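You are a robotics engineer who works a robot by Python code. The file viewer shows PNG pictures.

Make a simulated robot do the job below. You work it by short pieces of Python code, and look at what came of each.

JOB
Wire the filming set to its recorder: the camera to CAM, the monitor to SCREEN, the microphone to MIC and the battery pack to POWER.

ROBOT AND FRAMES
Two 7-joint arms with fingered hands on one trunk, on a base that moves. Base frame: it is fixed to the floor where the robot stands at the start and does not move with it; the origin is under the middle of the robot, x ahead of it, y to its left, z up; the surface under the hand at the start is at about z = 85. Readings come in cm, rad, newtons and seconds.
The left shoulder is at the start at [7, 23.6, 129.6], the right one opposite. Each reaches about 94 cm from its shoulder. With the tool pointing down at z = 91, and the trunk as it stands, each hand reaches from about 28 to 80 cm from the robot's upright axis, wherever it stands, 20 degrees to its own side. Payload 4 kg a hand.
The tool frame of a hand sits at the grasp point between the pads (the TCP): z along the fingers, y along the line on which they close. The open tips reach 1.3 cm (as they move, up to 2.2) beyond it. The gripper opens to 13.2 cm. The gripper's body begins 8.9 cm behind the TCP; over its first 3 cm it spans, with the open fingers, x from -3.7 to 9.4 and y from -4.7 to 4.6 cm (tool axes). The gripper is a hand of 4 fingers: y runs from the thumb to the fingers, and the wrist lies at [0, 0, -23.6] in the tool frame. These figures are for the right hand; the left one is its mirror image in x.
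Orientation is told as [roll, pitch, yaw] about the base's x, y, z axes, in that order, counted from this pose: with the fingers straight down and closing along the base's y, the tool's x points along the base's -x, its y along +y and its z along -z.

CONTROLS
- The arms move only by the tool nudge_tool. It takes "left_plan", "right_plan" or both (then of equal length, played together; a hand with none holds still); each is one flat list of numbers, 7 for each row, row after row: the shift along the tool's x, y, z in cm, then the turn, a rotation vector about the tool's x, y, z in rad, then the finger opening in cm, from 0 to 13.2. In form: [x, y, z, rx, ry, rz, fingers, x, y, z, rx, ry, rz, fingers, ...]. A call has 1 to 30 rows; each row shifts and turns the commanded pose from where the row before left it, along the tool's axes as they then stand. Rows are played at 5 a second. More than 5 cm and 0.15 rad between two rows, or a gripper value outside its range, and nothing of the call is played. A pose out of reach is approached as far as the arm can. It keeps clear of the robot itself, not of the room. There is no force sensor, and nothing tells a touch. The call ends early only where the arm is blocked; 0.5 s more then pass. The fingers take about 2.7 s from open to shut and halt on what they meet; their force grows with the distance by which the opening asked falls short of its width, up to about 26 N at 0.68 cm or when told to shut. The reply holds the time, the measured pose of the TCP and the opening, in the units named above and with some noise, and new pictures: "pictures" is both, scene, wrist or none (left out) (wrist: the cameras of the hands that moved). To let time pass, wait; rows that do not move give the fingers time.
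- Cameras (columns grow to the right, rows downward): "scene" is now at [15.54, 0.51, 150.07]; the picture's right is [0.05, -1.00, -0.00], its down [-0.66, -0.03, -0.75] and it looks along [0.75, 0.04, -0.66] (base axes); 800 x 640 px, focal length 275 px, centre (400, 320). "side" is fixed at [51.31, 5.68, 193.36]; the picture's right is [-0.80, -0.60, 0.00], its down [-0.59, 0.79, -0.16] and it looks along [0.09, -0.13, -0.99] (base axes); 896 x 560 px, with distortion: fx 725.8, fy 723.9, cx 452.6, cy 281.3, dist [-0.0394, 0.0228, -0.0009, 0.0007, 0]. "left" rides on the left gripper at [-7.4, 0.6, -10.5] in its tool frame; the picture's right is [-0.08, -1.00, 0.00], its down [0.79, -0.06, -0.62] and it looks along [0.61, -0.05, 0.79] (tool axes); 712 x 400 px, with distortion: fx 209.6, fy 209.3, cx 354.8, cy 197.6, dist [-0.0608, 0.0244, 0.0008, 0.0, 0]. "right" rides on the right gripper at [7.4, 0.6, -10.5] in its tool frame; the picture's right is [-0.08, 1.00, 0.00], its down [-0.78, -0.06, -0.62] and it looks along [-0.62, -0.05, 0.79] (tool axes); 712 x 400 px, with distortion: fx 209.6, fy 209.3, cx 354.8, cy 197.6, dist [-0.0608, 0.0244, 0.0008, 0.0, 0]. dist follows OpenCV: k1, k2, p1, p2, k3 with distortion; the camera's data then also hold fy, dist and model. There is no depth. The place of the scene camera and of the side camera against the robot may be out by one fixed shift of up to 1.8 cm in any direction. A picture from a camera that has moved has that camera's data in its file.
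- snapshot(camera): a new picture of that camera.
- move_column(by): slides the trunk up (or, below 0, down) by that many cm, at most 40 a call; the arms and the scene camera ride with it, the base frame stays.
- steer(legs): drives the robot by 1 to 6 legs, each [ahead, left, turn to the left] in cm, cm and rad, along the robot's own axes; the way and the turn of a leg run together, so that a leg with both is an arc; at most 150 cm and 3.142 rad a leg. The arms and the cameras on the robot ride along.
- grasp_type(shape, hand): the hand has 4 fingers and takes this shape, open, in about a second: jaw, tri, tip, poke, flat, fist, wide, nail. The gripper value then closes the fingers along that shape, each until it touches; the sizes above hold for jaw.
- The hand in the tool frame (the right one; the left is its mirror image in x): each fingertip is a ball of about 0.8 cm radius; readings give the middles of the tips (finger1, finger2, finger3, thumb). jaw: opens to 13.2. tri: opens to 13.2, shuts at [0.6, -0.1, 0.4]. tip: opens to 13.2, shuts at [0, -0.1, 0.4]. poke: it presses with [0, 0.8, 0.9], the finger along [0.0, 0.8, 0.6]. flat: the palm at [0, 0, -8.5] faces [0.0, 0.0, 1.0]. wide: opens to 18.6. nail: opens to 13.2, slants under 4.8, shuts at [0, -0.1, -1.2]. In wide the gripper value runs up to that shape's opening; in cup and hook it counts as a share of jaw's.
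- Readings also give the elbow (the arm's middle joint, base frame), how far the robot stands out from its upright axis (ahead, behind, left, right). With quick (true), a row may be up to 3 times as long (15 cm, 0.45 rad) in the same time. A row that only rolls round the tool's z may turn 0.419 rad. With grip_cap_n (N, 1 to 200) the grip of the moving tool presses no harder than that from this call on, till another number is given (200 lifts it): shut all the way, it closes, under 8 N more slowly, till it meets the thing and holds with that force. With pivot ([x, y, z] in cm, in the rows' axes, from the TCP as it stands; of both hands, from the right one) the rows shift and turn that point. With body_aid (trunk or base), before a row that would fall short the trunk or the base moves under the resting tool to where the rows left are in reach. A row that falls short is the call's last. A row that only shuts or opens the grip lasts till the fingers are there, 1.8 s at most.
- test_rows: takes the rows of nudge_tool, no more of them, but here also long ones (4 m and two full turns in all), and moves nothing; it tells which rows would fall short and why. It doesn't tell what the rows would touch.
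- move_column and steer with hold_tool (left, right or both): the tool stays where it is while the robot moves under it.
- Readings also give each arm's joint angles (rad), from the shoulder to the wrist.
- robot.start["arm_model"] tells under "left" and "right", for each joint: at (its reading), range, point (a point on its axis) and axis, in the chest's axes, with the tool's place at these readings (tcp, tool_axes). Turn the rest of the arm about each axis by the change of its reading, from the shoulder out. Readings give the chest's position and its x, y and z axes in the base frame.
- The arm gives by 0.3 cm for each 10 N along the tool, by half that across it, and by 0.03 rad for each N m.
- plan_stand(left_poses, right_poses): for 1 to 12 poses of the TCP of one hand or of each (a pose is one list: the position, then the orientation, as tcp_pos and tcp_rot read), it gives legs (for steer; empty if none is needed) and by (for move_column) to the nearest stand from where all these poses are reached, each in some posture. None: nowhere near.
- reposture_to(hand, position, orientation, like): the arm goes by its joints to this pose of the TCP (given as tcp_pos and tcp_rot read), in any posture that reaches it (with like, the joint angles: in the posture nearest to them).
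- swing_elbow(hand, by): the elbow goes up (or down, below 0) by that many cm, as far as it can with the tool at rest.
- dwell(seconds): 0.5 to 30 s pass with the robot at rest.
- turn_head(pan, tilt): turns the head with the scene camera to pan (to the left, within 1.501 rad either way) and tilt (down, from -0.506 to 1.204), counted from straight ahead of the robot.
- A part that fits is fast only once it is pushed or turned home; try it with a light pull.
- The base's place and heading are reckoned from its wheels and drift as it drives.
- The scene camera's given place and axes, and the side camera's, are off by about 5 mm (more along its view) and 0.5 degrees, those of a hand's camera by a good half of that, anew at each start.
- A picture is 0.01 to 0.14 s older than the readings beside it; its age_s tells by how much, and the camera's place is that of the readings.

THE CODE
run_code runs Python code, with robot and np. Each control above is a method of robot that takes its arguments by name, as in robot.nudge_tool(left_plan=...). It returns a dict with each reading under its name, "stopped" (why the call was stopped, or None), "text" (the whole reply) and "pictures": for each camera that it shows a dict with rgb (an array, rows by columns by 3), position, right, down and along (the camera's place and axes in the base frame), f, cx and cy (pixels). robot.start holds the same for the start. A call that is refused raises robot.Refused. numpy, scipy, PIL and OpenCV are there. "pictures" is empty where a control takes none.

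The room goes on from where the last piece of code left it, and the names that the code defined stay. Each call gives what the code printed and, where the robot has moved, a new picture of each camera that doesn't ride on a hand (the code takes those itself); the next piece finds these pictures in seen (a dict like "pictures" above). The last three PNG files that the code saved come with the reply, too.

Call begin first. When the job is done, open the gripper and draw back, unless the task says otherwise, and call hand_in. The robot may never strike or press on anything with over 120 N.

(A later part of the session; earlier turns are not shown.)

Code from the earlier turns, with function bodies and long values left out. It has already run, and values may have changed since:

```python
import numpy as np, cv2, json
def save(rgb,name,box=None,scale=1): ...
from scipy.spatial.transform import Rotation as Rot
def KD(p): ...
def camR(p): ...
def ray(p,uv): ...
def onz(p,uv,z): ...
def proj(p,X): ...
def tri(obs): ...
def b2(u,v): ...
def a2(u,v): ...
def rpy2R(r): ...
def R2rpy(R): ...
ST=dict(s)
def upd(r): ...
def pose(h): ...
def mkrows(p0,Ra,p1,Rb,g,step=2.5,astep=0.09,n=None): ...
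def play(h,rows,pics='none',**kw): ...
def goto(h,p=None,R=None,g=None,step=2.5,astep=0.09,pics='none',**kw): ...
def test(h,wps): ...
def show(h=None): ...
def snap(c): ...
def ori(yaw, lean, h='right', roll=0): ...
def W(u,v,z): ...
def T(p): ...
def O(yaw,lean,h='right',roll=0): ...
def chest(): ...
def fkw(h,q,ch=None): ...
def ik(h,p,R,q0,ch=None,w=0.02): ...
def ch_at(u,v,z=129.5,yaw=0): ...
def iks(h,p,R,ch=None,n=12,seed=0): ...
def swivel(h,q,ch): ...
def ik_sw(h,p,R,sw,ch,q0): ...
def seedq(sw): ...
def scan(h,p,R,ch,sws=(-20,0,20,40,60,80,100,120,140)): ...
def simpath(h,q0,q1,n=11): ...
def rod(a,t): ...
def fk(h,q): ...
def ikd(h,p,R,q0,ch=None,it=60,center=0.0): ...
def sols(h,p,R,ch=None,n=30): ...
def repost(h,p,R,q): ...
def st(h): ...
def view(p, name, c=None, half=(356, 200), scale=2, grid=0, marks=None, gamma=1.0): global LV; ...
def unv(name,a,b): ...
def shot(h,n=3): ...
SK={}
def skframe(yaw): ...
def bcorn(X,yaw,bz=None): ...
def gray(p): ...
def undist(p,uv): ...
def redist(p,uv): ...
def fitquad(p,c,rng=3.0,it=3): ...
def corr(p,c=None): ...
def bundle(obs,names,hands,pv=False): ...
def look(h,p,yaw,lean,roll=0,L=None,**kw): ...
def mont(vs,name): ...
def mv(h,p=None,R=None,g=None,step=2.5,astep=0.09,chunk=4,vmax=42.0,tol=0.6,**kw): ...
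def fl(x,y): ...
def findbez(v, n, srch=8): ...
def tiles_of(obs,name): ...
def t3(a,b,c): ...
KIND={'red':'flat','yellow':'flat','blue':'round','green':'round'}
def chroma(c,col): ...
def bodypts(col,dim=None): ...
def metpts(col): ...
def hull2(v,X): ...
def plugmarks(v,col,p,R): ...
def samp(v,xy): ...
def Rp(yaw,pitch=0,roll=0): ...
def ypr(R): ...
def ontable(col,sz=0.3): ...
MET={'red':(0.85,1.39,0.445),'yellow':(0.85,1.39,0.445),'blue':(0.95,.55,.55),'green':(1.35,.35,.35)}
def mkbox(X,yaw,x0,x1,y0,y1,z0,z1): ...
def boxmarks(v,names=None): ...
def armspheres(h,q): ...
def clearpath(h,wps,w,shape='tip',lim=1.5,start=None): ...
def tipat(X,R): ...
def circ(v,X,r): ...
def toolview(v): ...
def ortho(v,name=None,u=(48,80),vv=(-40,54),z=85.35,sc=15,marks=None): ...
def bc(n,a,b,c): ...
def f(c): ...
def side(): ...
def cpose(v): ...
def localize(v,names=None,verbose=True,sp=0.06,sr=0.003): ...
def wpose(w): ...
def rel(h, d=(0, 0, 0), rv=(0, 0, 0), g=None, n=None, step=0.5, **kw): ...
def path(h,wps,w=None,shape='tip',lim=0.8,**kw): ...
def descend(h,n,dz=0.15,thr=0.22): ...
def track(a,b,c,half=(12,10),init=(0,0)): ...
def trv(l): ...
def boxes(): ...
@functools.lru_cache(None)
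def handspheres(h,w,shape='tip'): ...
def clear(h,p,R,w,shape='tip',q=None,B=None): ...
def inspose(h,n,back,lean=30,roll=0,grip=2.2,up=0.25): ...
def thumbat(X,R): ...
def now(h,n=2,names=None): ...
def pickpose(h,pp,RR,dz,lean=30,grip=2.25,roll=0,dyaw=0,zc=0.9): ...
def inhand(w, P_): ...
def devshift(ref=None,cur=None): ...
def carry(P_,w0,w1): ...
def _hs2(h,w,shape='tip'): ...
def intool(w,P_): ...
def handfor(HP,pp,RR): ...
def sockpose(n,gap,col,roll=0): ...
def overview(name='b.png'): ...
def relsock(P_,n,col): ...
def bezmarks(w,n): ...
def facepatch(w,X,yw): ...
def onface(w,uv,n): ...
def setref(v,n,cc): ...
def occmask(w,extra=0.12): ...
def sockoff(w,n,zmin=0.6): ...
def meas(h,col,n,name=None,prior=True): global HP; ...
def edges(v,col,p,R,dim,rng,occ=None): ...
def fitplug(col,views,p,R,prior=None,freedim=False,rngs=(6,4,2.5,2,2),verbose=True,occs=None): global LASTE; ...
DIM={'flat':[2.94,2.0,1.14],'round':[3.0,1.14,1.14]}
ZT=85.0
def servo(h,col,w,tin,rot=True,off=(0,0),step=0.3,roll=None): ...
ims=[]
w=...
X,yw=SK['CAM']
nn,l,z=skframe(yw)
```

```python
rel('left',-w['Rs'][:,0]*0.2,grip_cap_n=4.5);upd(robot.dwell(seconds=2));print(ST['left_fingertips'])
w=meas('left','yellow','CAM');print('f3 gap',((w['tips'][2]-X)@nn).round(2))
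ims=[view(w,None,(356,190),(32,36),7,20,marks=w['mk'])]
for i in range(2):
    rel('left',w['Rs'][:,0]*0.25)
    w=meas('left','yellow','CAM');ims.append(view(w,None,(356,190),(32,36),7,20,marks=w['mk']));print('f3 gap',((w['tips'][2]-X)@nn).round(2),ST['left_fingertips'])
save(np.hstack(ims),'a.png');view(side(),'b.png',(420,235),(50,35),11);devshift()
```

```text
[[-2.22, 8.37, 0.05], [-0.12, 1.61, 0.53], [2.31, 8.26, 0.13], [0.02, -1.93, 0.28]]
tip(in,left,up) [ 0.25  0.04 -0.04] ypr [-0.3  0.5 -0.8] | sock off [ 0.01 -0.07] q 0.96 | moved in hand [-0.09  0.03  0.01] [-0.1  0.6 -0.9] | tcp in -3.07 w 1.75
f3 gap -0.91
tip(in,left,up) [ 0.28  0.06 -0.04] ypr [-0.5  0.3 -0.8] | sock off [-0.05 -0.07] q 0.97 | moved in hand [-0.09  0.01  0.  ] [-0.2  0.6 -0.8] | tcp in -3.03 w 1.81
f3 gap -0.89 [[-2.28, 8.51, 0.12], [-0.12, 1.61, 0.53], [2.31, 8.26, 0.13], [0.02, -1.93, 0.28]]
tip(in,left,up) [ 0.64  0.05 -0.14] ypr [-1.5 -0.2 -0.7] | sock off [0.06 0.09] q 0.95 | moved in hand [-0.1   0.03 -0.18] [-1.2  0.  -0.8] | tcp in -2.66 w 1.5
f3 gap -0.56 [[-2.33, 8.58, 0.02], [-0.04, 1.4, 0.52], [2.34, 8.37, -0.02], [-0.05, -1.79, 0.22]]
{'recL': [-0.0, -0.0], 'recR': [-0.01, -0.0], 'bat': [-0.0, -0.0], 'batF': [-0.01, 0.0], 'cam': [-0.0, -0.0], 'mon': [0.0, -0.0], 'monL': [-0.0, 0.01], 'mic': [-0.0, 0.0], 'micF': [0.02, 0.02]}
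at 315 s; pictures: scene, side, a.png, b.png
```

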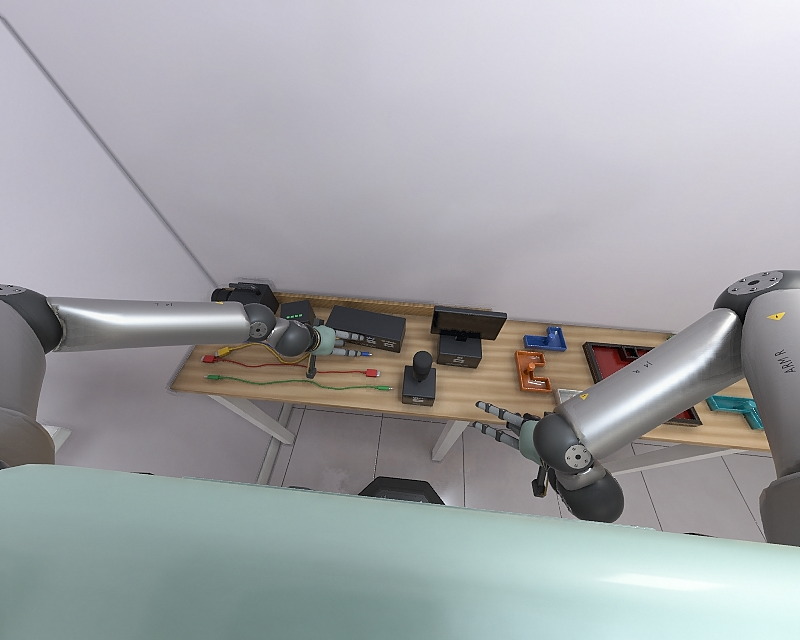

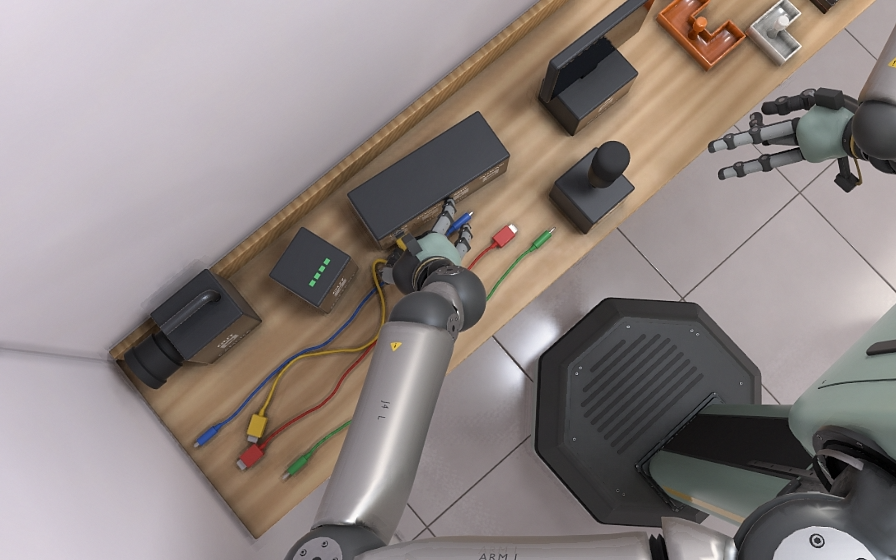

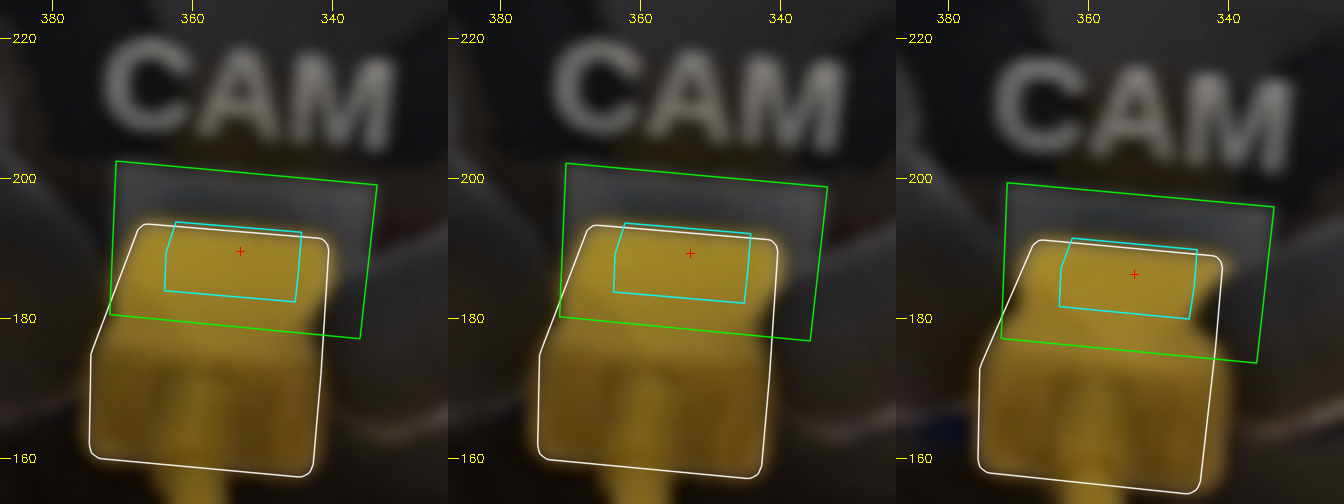

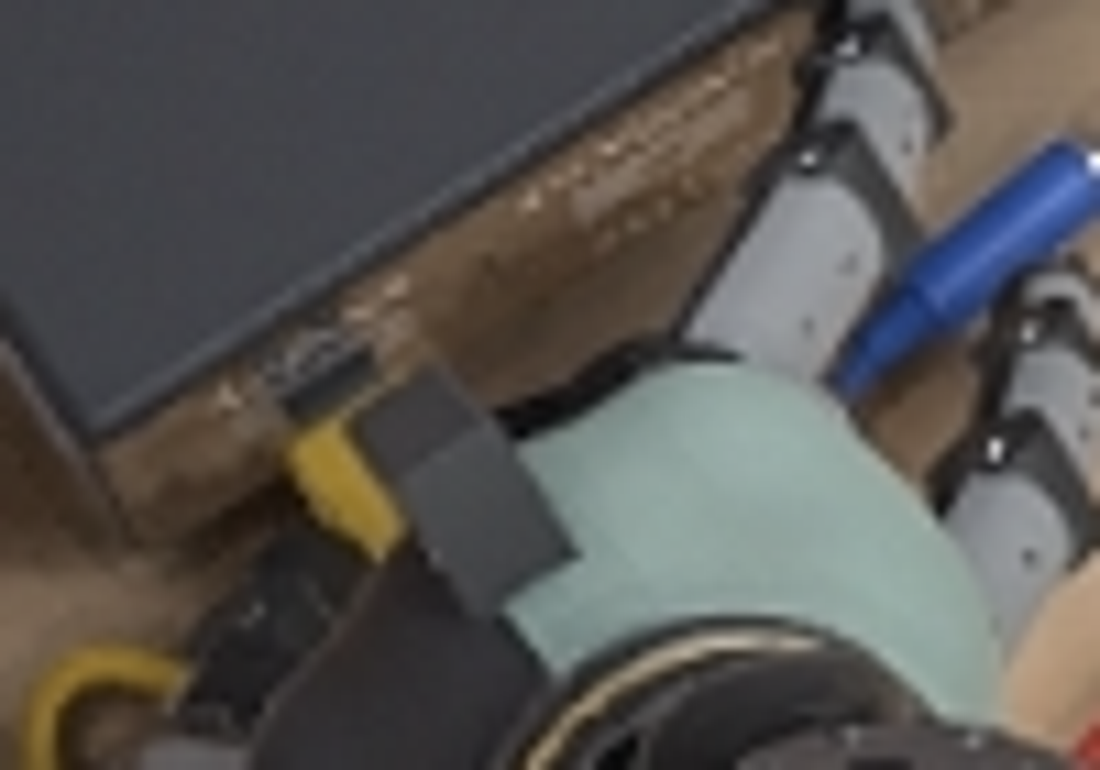

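```python
def sideavg(n=4):
    ps=[snap('side') for i in range(n)];o=corr(dict(ps[-1],h='side'));o['rgb']=np.mean([x['rgb'] for x in ps],0).round().astype(np.uint8);return o
def sidecrop(sv,n,name=None,l=(-3,3),d=(-4,1.5),z=89.2,sc=80):
    X,yw=SK[n];nn,ll,zz=skframe(yw);A,B=np.meshgrid(np.arange(d[1],d[0],-1/sc),np.arange(l[1],l[0],-1/sc),indexing='ij')
    P=np.array([X[0],X[1],z])+A.reshape(-1,1)*nn+B.reshape(-1,1)*ll;uv=proj(sv,P).reshape(*A.shape,2).astype(np.float32)
    im=cv2.remap(sv['rgb'],uv[...,0],uv[...,1],cv2.INTER_CUBIC)
    for t in np.arange(-3,1.1,.5): y=int((d[1]-t)*sc);cv2.line(im,(0,y),(14,y),(0,255,255),1);cv2.putText(im,'%.1f'%t,(16,y+4),0,.4,(0,255,255))
    return im
SV=[sideavg()];ims=[]
for i in range(3):
    rel('left',-w['Rs'][:,0]*0.35);w=meas('left','yellow','CAM',prior=False);SV.append(sideavg());ims.append(view(w,None,(356,186),(32,36),7,20,marks=w['mk']))
save(np.hstack(ims),'a.png');save(np.hstack([sidecrop(x,'CAM',l=(-2,2.4)) for x in SV]),'b.png')
```

```text
tip(in,left,up) [-0.16 -0.01  0.09] ypr [ 0.6 -1.9  0.9] | sock off [0.06 0.09] q 0.97 | moved in hand [-0.81 -0.03  0.19] [ 0.7 -2.   0.8] | tcp in -2.75 w 1.45
tip(in,left,up) [-0.52  0.01  0.05] ypr [ 0.2 -4.7  0.6] | sock off [ 0.07 -0.  ] q 0.98 | moved in hand [-0.88 -0.06  0.12] [ 0.2 -4.6  0.5] | tcp in -3.03 w 1.45
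tip(in,left,up) [-0.96  0.01  0.04] ypr [ 0.1 -4.4  0.3] | sock off [ 0.12 -0.02] q 0.98 | moved in hand [-0.89 -0.05  0.13] [ 0.3 -4.5  0.3] | tcp in -3.47 w 1.45
at 318 s; pictures: scene, side, a.png, b.png
```

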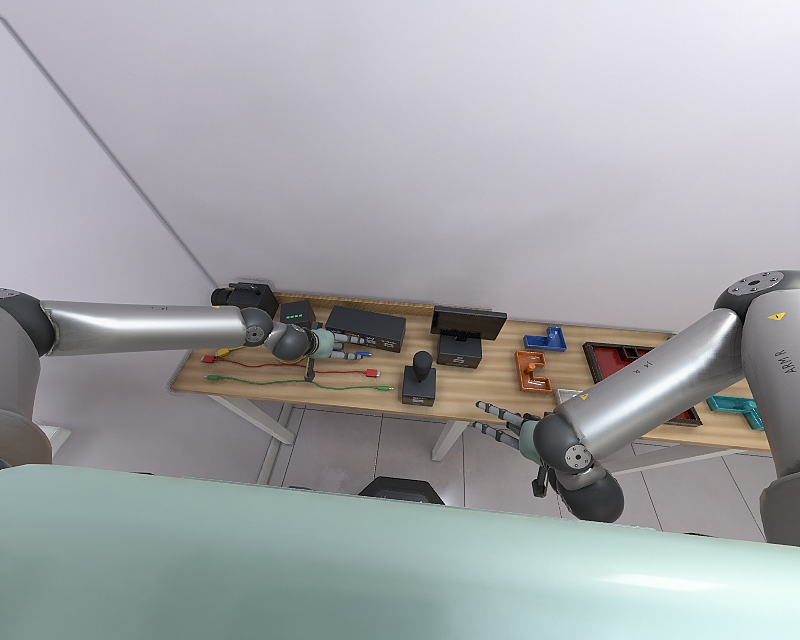

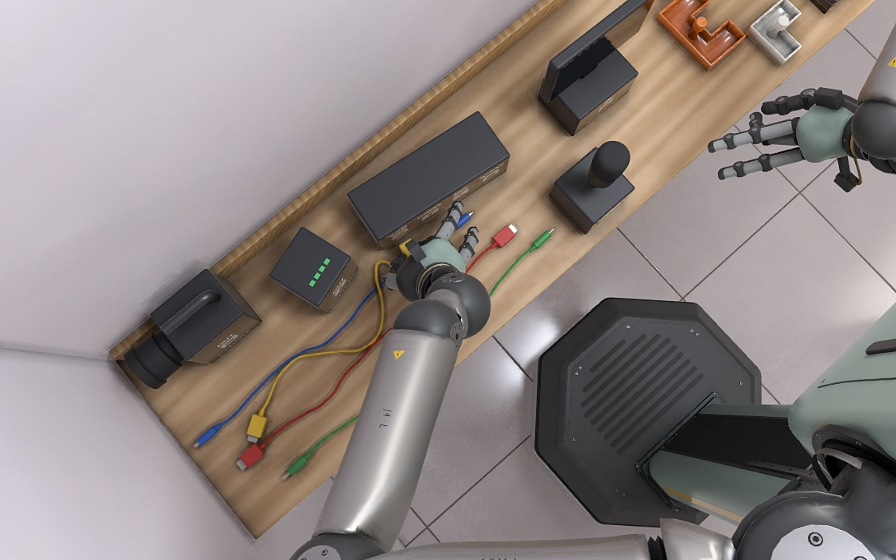

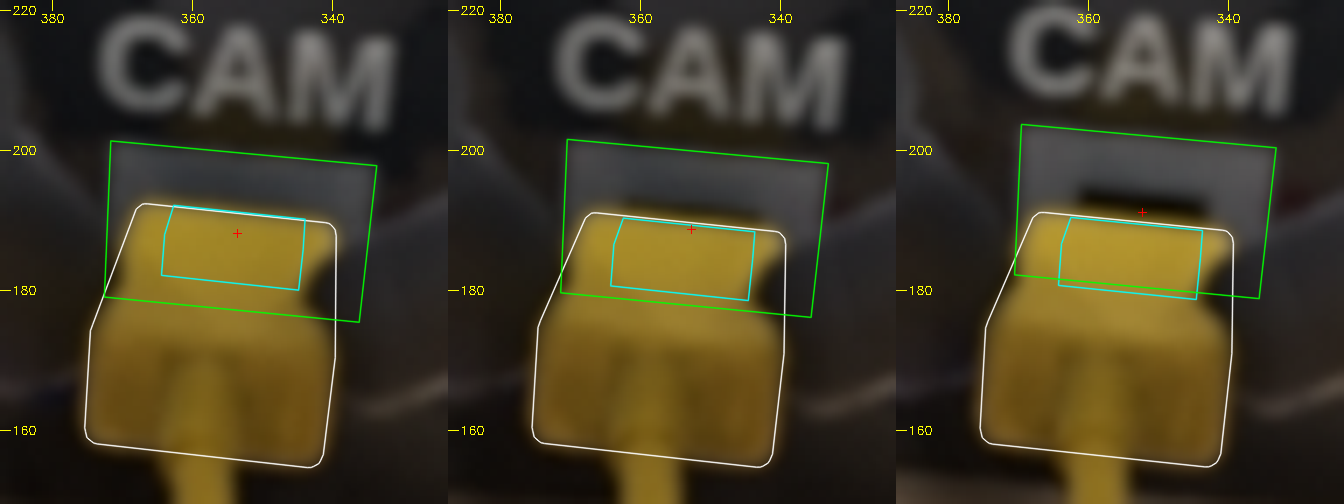

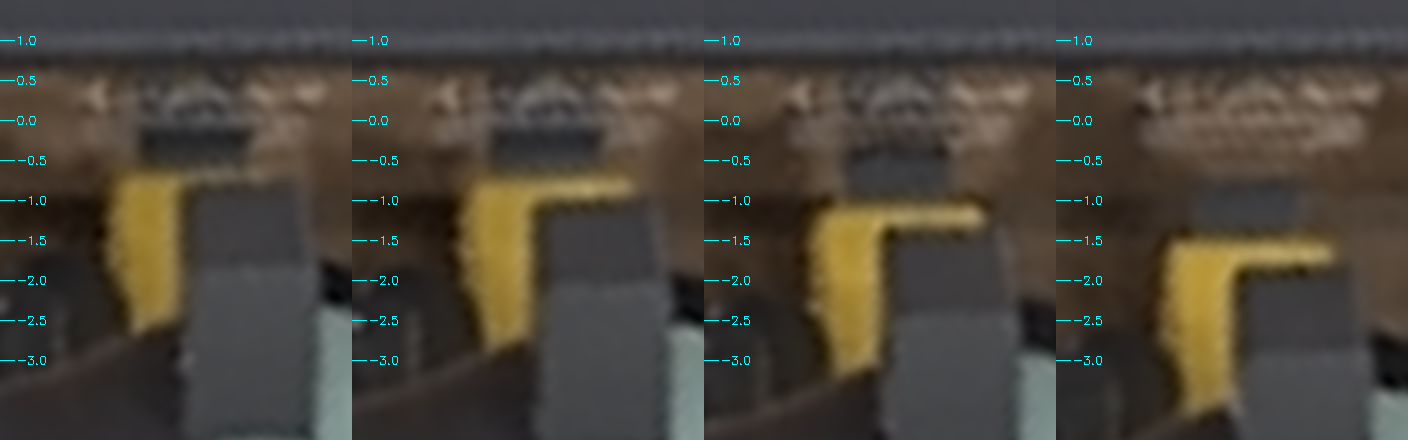

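```python
HP=intool(w,w['P'])
wp=[handfor(HP,W(67.3,8.5,88.8),Rp(-8,-3)),handfor(HP,W(66.3,10.5,86.3),Rp(-8,-1.5,-2))]
path('left',wp+[handfor(HP,W(66.3,10.5,85.6),Rp(-8,-1,-2))],1.8,'held',lim=1.2)
for p,R in wp: mv('left',p,R,step=0.8)
w=now('left');P_=fitplug('yellow',[w],w['p']+w['R']@HP[0],w['R']@HP[1],occs=[occmask(w)]);print(T(P_[0]),ypr(P_[1]),T(w['tips']))
view(w,'a.png',marks=plugmarks(w,'yellow',*P_))
```

```text
clear left [(('f1', 'table'), (-0.71, 3.0)), (('thtip', 'table'), (0.05, 3.0)), (('f2tip', 'table'), (0.29, 3.0)), (('th', 'table'), (1.03, 3.0))] jmargin 0.55
every row is in reach
loc ['CAM', 'CAMERA'] [-0.03 -0.   -0.08] [-0.02  0.05  0.07] rms 0.12
tcp(map) [64.61 10.7  87.04] read [64.57 10.7  87.01] w 1.45
yellow n [67] rms px 0.30 bias 0.00 sd [0.096 0.048 0.037] [0.9 0.6 0.7] 
[66.292 10.624 86.387] [-7.139  0.07  -3.23 ] [[61.384  2.03  86.671]
 [64.691  9.155 86.683]
 [65.075  1.622 89.162]
 [65.04  12.336 86.567]]
at 321 s; pictures: scene, side, a.png
```

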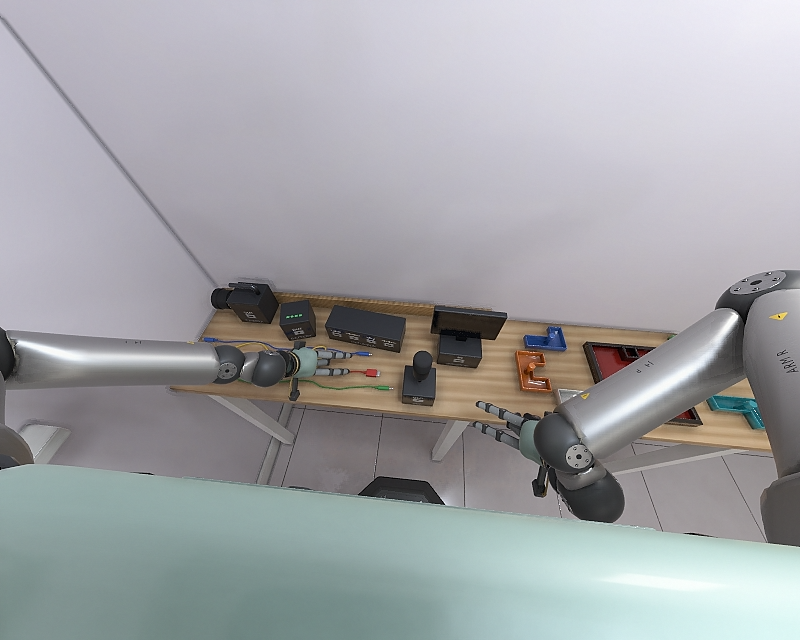

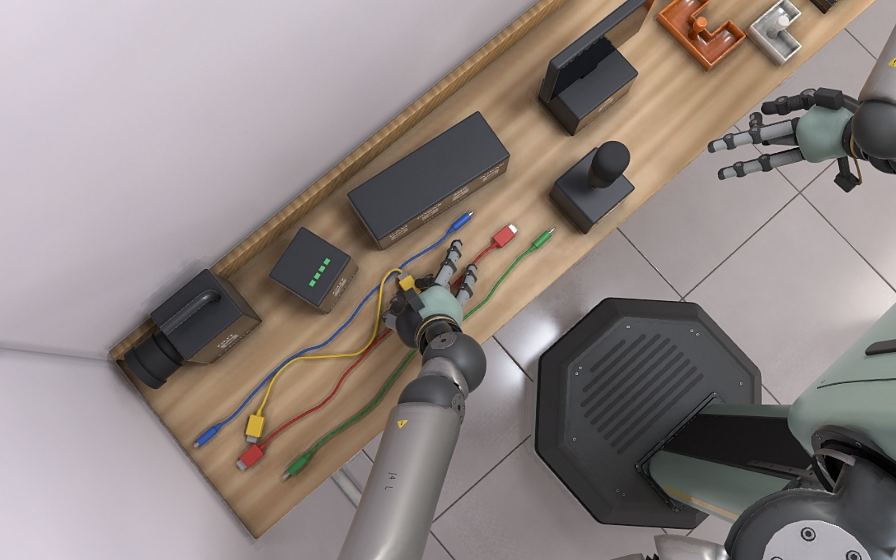

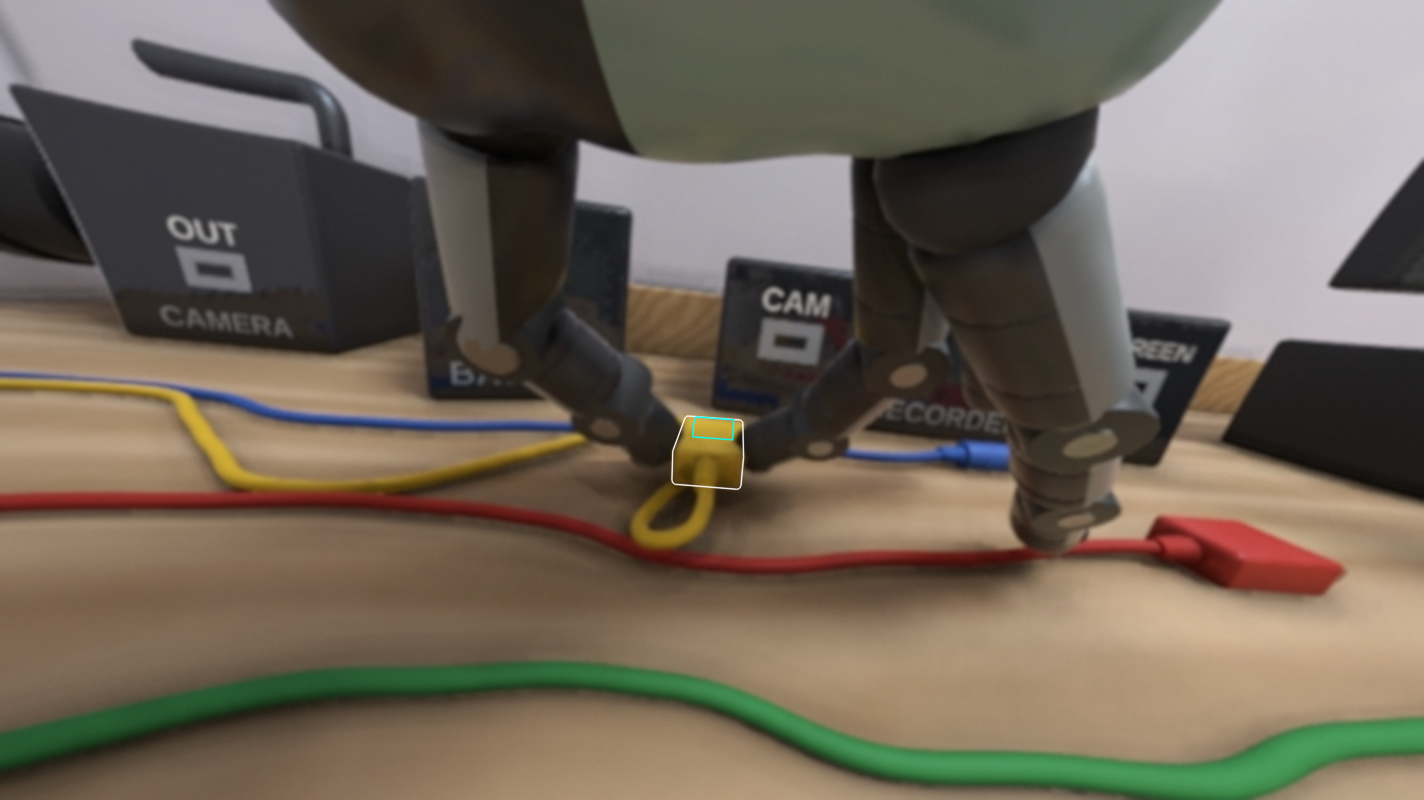

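```python
wp=[handfor(HP,W(66.3,8,89.5),Rp(-15,0)),handfor(HP,W(65,-2,89.5),Rp(-60,0)),handfor(HP,W(63.6,-9,88.5),Rp(-90,0)),handfor(HP,W(63.6,-12.3,86.5),Rp(-90,0,-2))]
if path('left',wp+[handfor(HP,W(63.6,-12.3,85.6),Rp(-90,0,-2))],1.8,'held',lim=1.0):
    for p,R in wp: mv('left',p,R,step=1.0,astep=0.06)
w=now('left');P_=fitplug('yellow',[w],w['p']+w['R']@HP[0],w['R']@HP[1],occs=[occmask(w)]);print(T(P_[0]),ypr(P_[1]),T(w['tips']))
view(w,'a.png',marks=plugmarks(w,'yellow',*P_))
```

```text
clear left [(('f1', 'table'), (-0.77, 5.0)), (('thtip', 'table'), (0.02, 5.0)), (('f2tip', 'table'), (0.27, 5.0)), (('th', 'rec'), (0.39, 4.0)), (('f3', 'micbase'), (0.71, 4.0)), (('th', 'table'), (0.99, 5.0))] jmargin 0.44
every row is in reach
loc [] [0. 0. 0.] [0. 0. 0.] rms 0.00
tcp(map) [ 63.61 -10.57  87.11] read [ 63.46 -10.62  87.23] w 1.45
yellow n [68] rms px 0.40 bias 0.00 sd [0.071 0.115 0.041] [0.9 0.6 1.5] 
[ 63.814 -12.624  86.166] [-88.625  -2.223  -0.714] [[ 54.581  -8.601  86.658]
 [ 62.101 -10.867  86.75 ]
 [ 54.685 -12.265  89.218]
 [ 65.3   -10.766  86.65 ]]
at 332 s; pictures: scene, side, a.png
```

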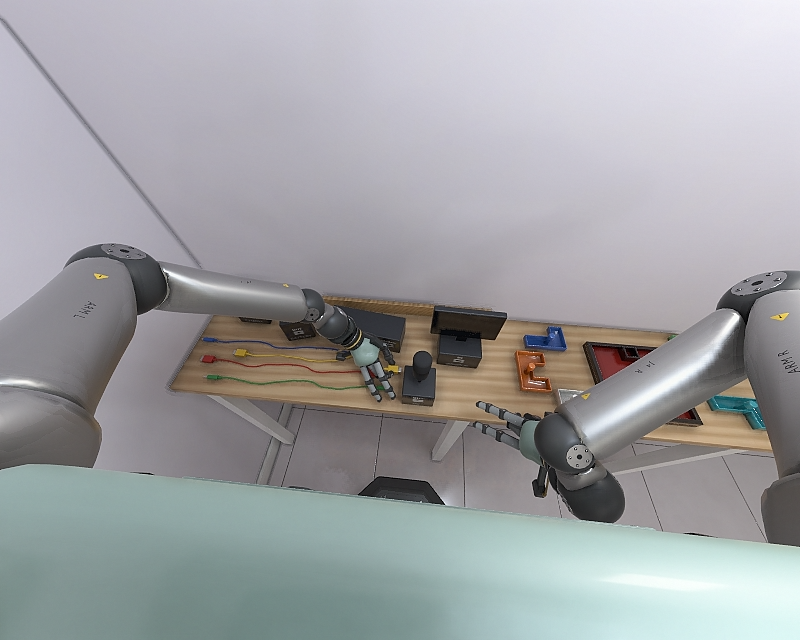

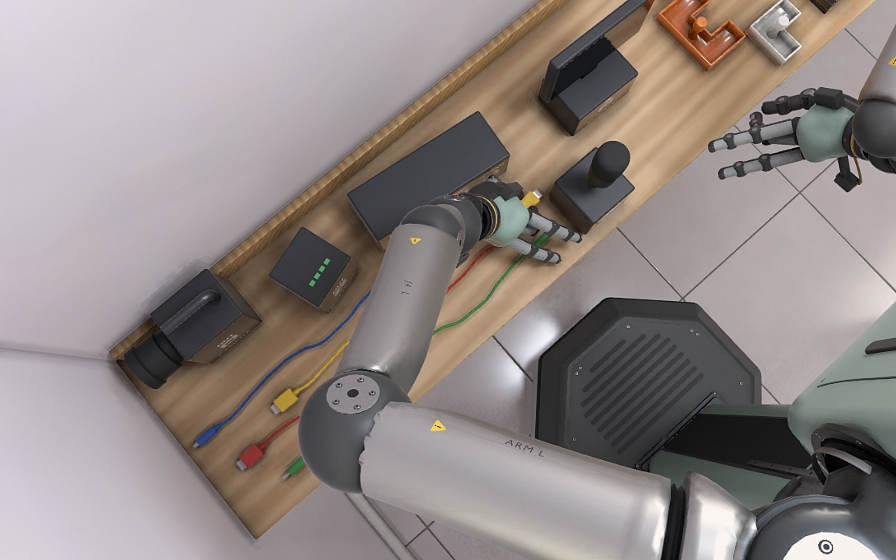

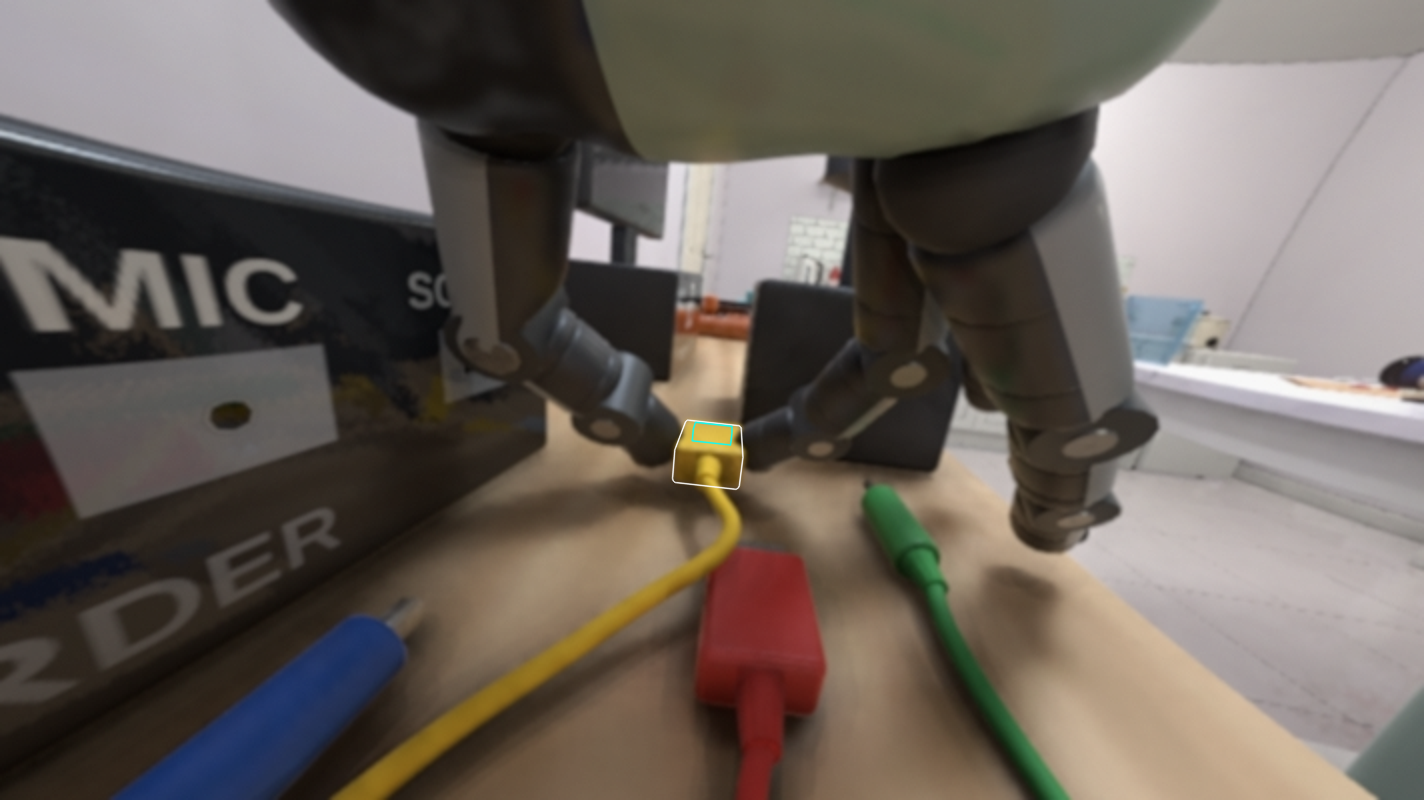

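```python
rel('left',W(-0.3,-0.3,-0.55),step=0.3)
rel('left',g=2.8,n=1);upd(robot.dwell(seconds=1))
rel('left',(0,0,2.2),step=0.7)
w=now('left');P_=fitplug('yellow',[w],W(63.5,-12.9,85.57),Rp(-89),ontable('yellow',0.1),rngs=(8,6,4,2.5,2,2));print(T(P_[0]),ypr(P_[1]))
def pickpose(h,pp,RR,dz,lean=15,grip=2.1,roll=0,dyaw=0,zc=0.9):
    yaw=ypr(RR)[0];R=O(yaw+dyaw,lean,h,roll);X=pp-RR[:,0]*grip;X=np.array([X[0],X[1],ZT+zc+dz])
    return X-R@np.array([0,-0.08,.4]),R
wp=[pickpose('left',*P_,2.5,dyaw=-10)]
path('left',wp+[pickpose('left',*P_,0,dyaw=-10)],lim=1.2)
view(w,'a.png',(356,170),(150,70),4,20,marks=plugmarks(w,'yellow',*P_))
```

```text
loc ['SCREEN'] [-0.06 -0.15 -0.08] [ 0.13 -0.08 -0.05] rms 0.18
tcp(map) [ 63.04 -10.72  88.79] read [ 63.1  -10.83  88.82] w 2.88
yellow n [60] rms px 0.63 bias -0.00 sd [0.025 0.076 0.061] [0.2 0.2 0.9] 
[ 62.269 -11.8    85.523] [-124.008   -0.024    0.038]
clear left [(('th', 'rec'), (0.05, 0.5)), (('cam', 'rec'), (0.07, 2.0)), (('f2tip', 'table'), (0.1, 2.0)), (('thtip', 'table'), (0.1, 2.0)), (('f1', 'table'), (0.98, 2.0))] jmargin 0.21
every row is in reach
at 338 s; pictures: scene, side, a.png
```

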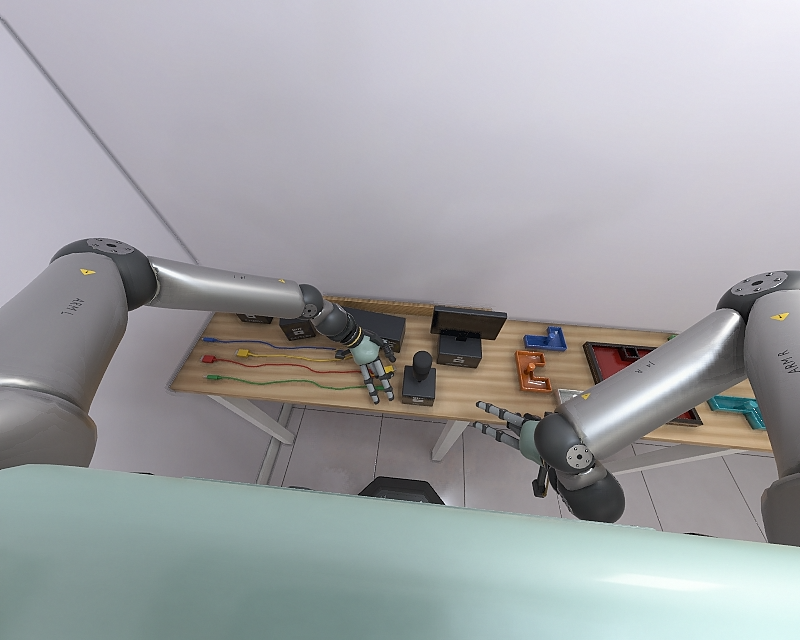

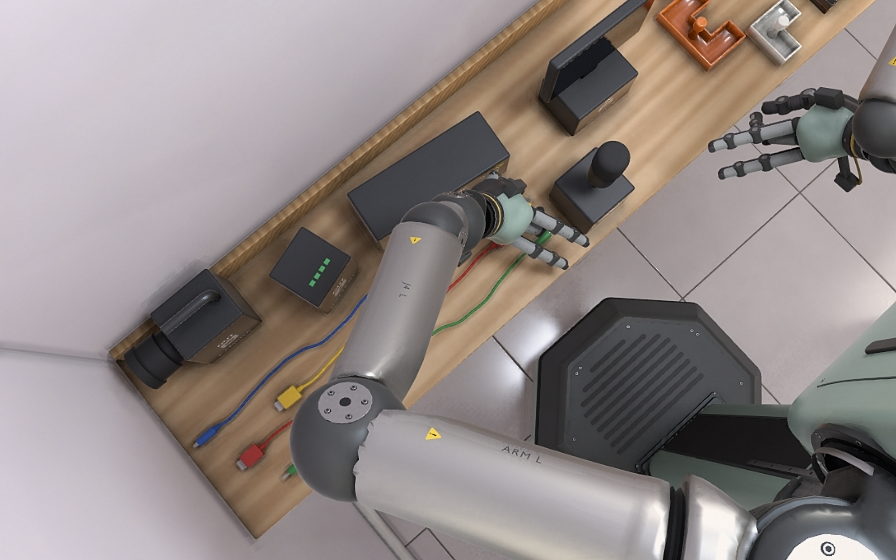

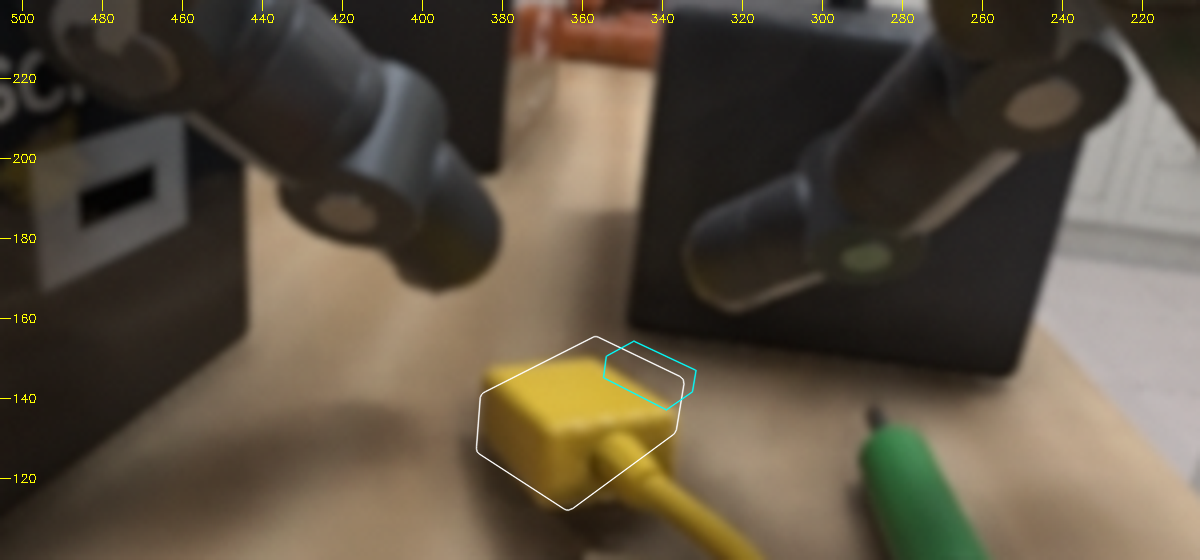

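```python
def findplug(col,w,X0,yaws,rad=2.5,z=None):
    # X0: guess of the body's middle; search by overlap with the colour mask
    m=(chroma(w['rgb'],col)>0).astype(np.float32);H,Wd=m.shape;best=[];z=ZT+.57 if z is None else z
    L,Wb,Hb=DIM[KIND[col]]
    G=np.array([[x,y,0] for x in np.linspace(-L/2+.15,L/2-.15,7) for y in np.linspace(-Wb/2+.15,Wb/2-.15,4)])
    inn=np.vstack([G+[0,0,(.5 if KIND[col]=='flat' else 0)],G-[0,0,(.4 if KIND[col]=='flat' else 0)],[[-L/2-x,0,0] for x in(.3,.5,.7,.9)]*3])
    B=bodypts(col)[::5]+[L/2,0,0]
    for yw in yaws:
        R=Rp(yw)
        uv0=proj(w,np.array([X0[0],X0[1],z])+B@R.T)
        for du in np.arange(-rad,rad+.01,.25):
            for dv in np.arange(-rad,rad+.01,.25):
                c=np.array([X0[0],X0[1],z])+W(du,dv,0);uv=np.round(proj(w,inn@R.T+c)).astype(int)
                if uv.min()<0 or uv[:,0].max()>=Wd or uv[:,1].max()>=H: continue
                best.append((m[uv[:,1],uv[:,0]].mean(),yw,c))
    best.sort(key=lambda x:-x[0]);out=[]
    for sc_,yw,c in best[:60]:
        hm=np.zeros((H,Wd),np.uint8);P=hull2(w,bodypts(col)@Rp(yw).T+c+Rp(yw)[:,0]*L/2);cv2.fillPoly(hm,[np.round(P).astype(np.int32)],1)
        ring=cv2.dilate(hm,np.ones((9,9),np.uint8))-hm
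        out.append((sc_+m[hm>0].mean()-m[ring>0].mean(),yw,c))
    sc_,yw,c=max(out,key=lambda x:x[0])
    P_=fitplug(col,[w],c+Rp(yw)[:,0]*L/2,Rp(yw),ontable(col,0.1),rngs=(4,2.5,2,2));print(col,'shoulder',T(P_[0]).round(2),ypr(P_[1]).round(1),'score %.2f'%sc_)
    return P_
wp=[(W(63,-6,92),O(-90,30,'left')),(W(63,-7,92),O(-80,15,'left'))]
if path('left',wp):
    for p,R in wp: mv('left',p,R,step=1.5)
w=now('left');P_=findplug('yellow',w,W(63.3,-11,0),range(-120,-20,10))
view(w,'a.png',(356,170),(200,110),3.5,20,marks=plugmarks(w,'yellow',*P_))
ortho(w,'b.png',(52,72),(-18,8),85.4,36)
```

```text
clear left [(('th', 'rec'), (0.75, 0.2))] jmargin 0.43
every row is in reach
loc ['MIC'] [-0.21 -0.16 -0.16] [ 0.1  -0.11 -0.14] rms 0.19
tcp(map) [62.85 -6.87 91.9 ] read [62.97 -7.06 92.01] w 2.88
yellow n [81] rms px 0.55 bias -0.01 sd [0.024 0.079 0.083] [0.2 0.2 0.8] 
yellow shoulder [ 63.65 -11.09  85.51] [-65.7  -0.   -0. ] score 1.69
at 341 s; pictures: scene, side, a.png, b.png
```

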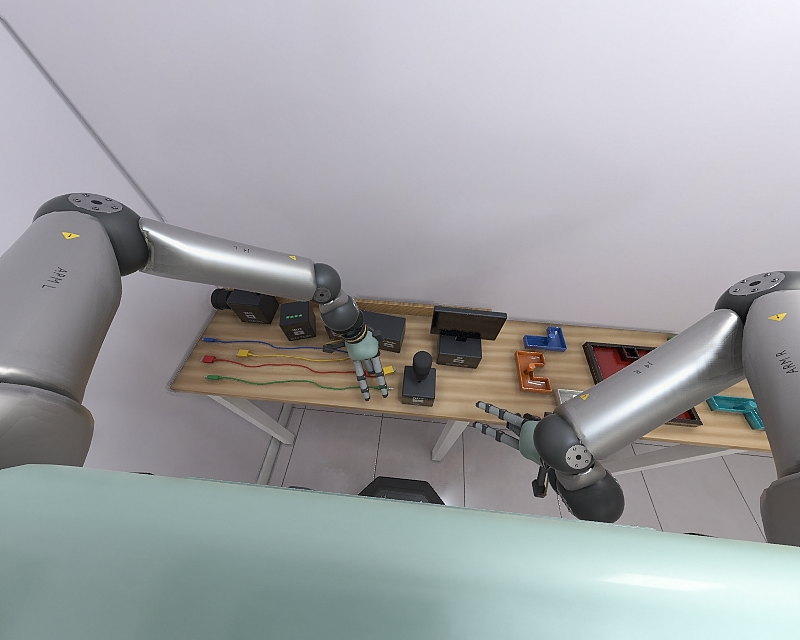

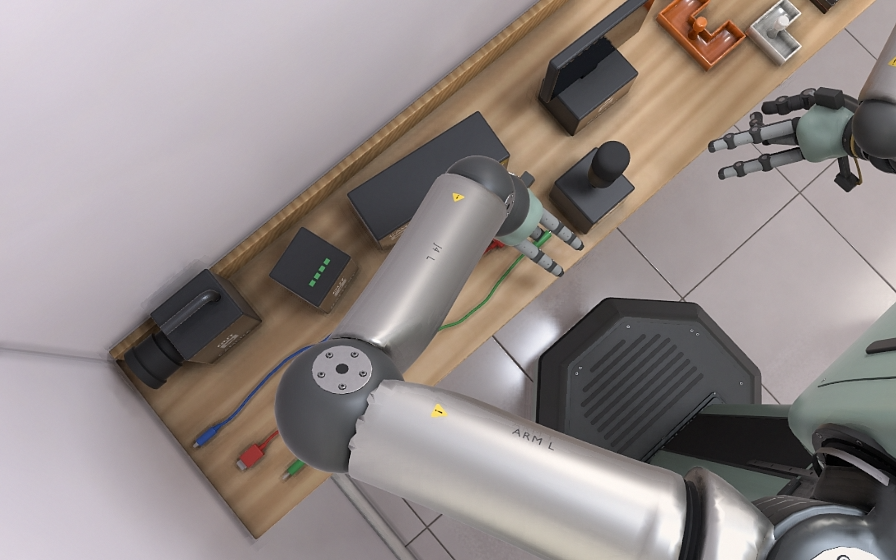

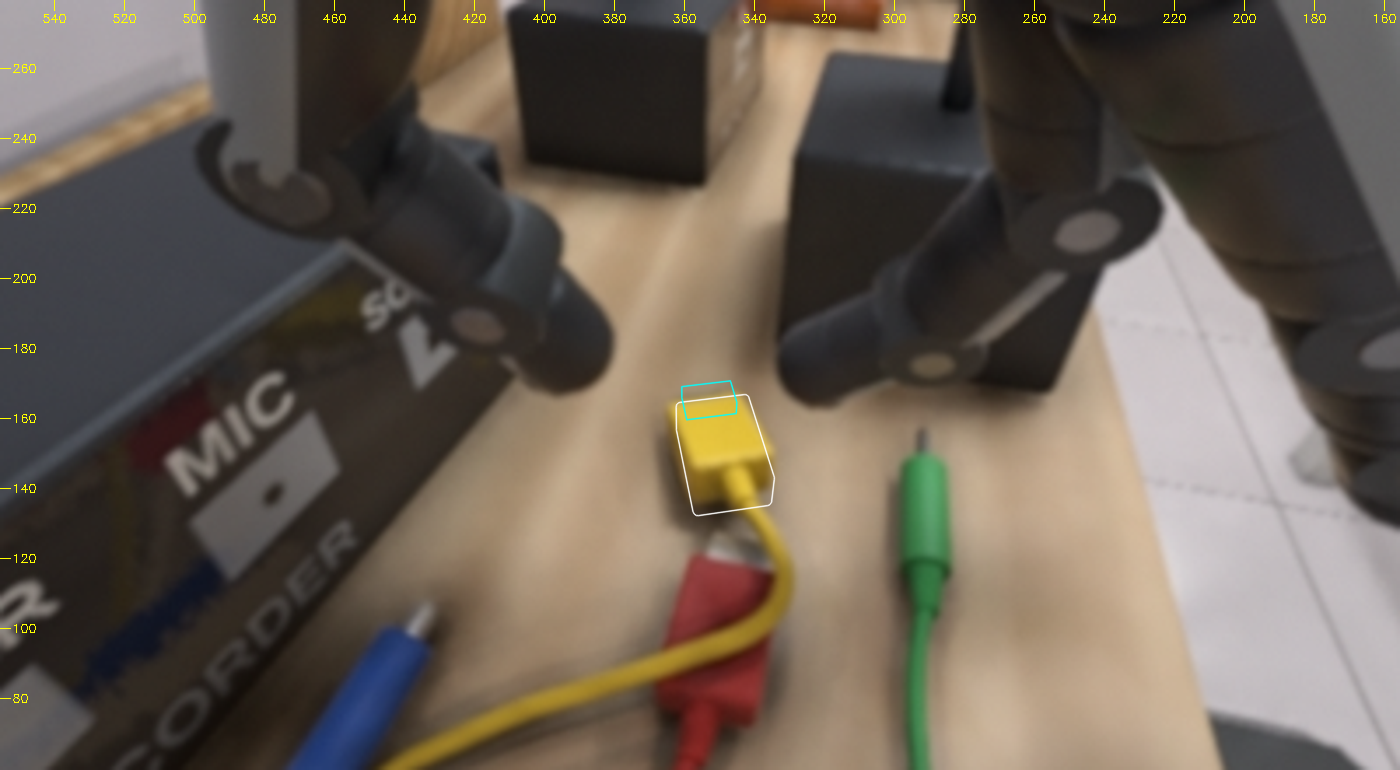

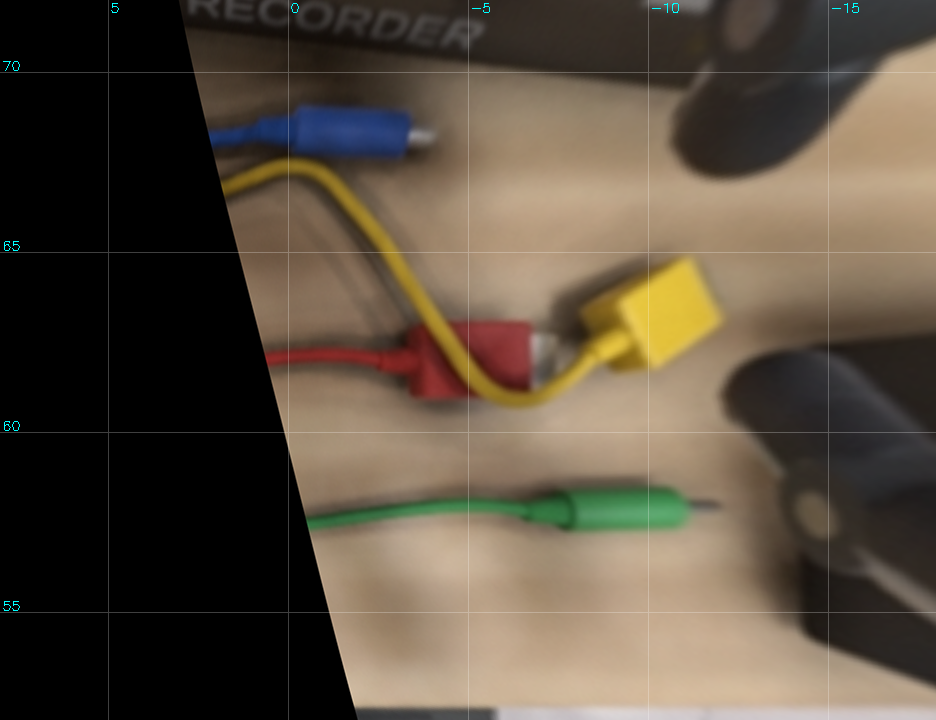

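```python
wA=w
mv('left',W(62.5,-8,90),O(-72,15,'left'),step=1.5)
wB=now('left')
def resting(col,s_=0.08):
    A=np.vstack([bodypts(col),metpts(col)]);return lambda p,R:np.array([((A@R.T+p)[:,2].min()-ZT)/s_])
for pit in(0,-15):
    P_=fitplug('yellow',[wA,wB],W(63.7,-11,85.6),Rp(-60,pit),resting('yellow'),rngs=(6,4,3,2.5,2,2));print(T(P_[0]),ypr(P_[1]))
save(np.hstack([view(x,None,proj(x,P_[0])[0]-[0,10],(45,45),7.5,20,marks=plugmarks(x,'yellow',*P_)) for x in(wA,wB)]),'a.png')
```

```text
loc [] [0. 0. 0.] [0. 0. 0.] rms 0.00
tcp(map) [62.61 -7.86 90.1 ] read [62.48 -7.85 89.96] w 2.88
yellow n [77, 49] rms px 0.43 bias 0.01 sd [0.018 0.055 0.056] [1.  0.7 0.6] 
[ 63.812 -10.578  85.74 ] [-61.276 -18.13    2.301]
yellow n [57, 71] rms px 0.46 bias -0.02 sd [0.022 0.049 0.051] [0.8 0.5 0.5] 
[ 63.773 -10.584  85.701] [-65.008 -25.705  -1.622]
at 342 s; pictures: scene, side, a.png
```

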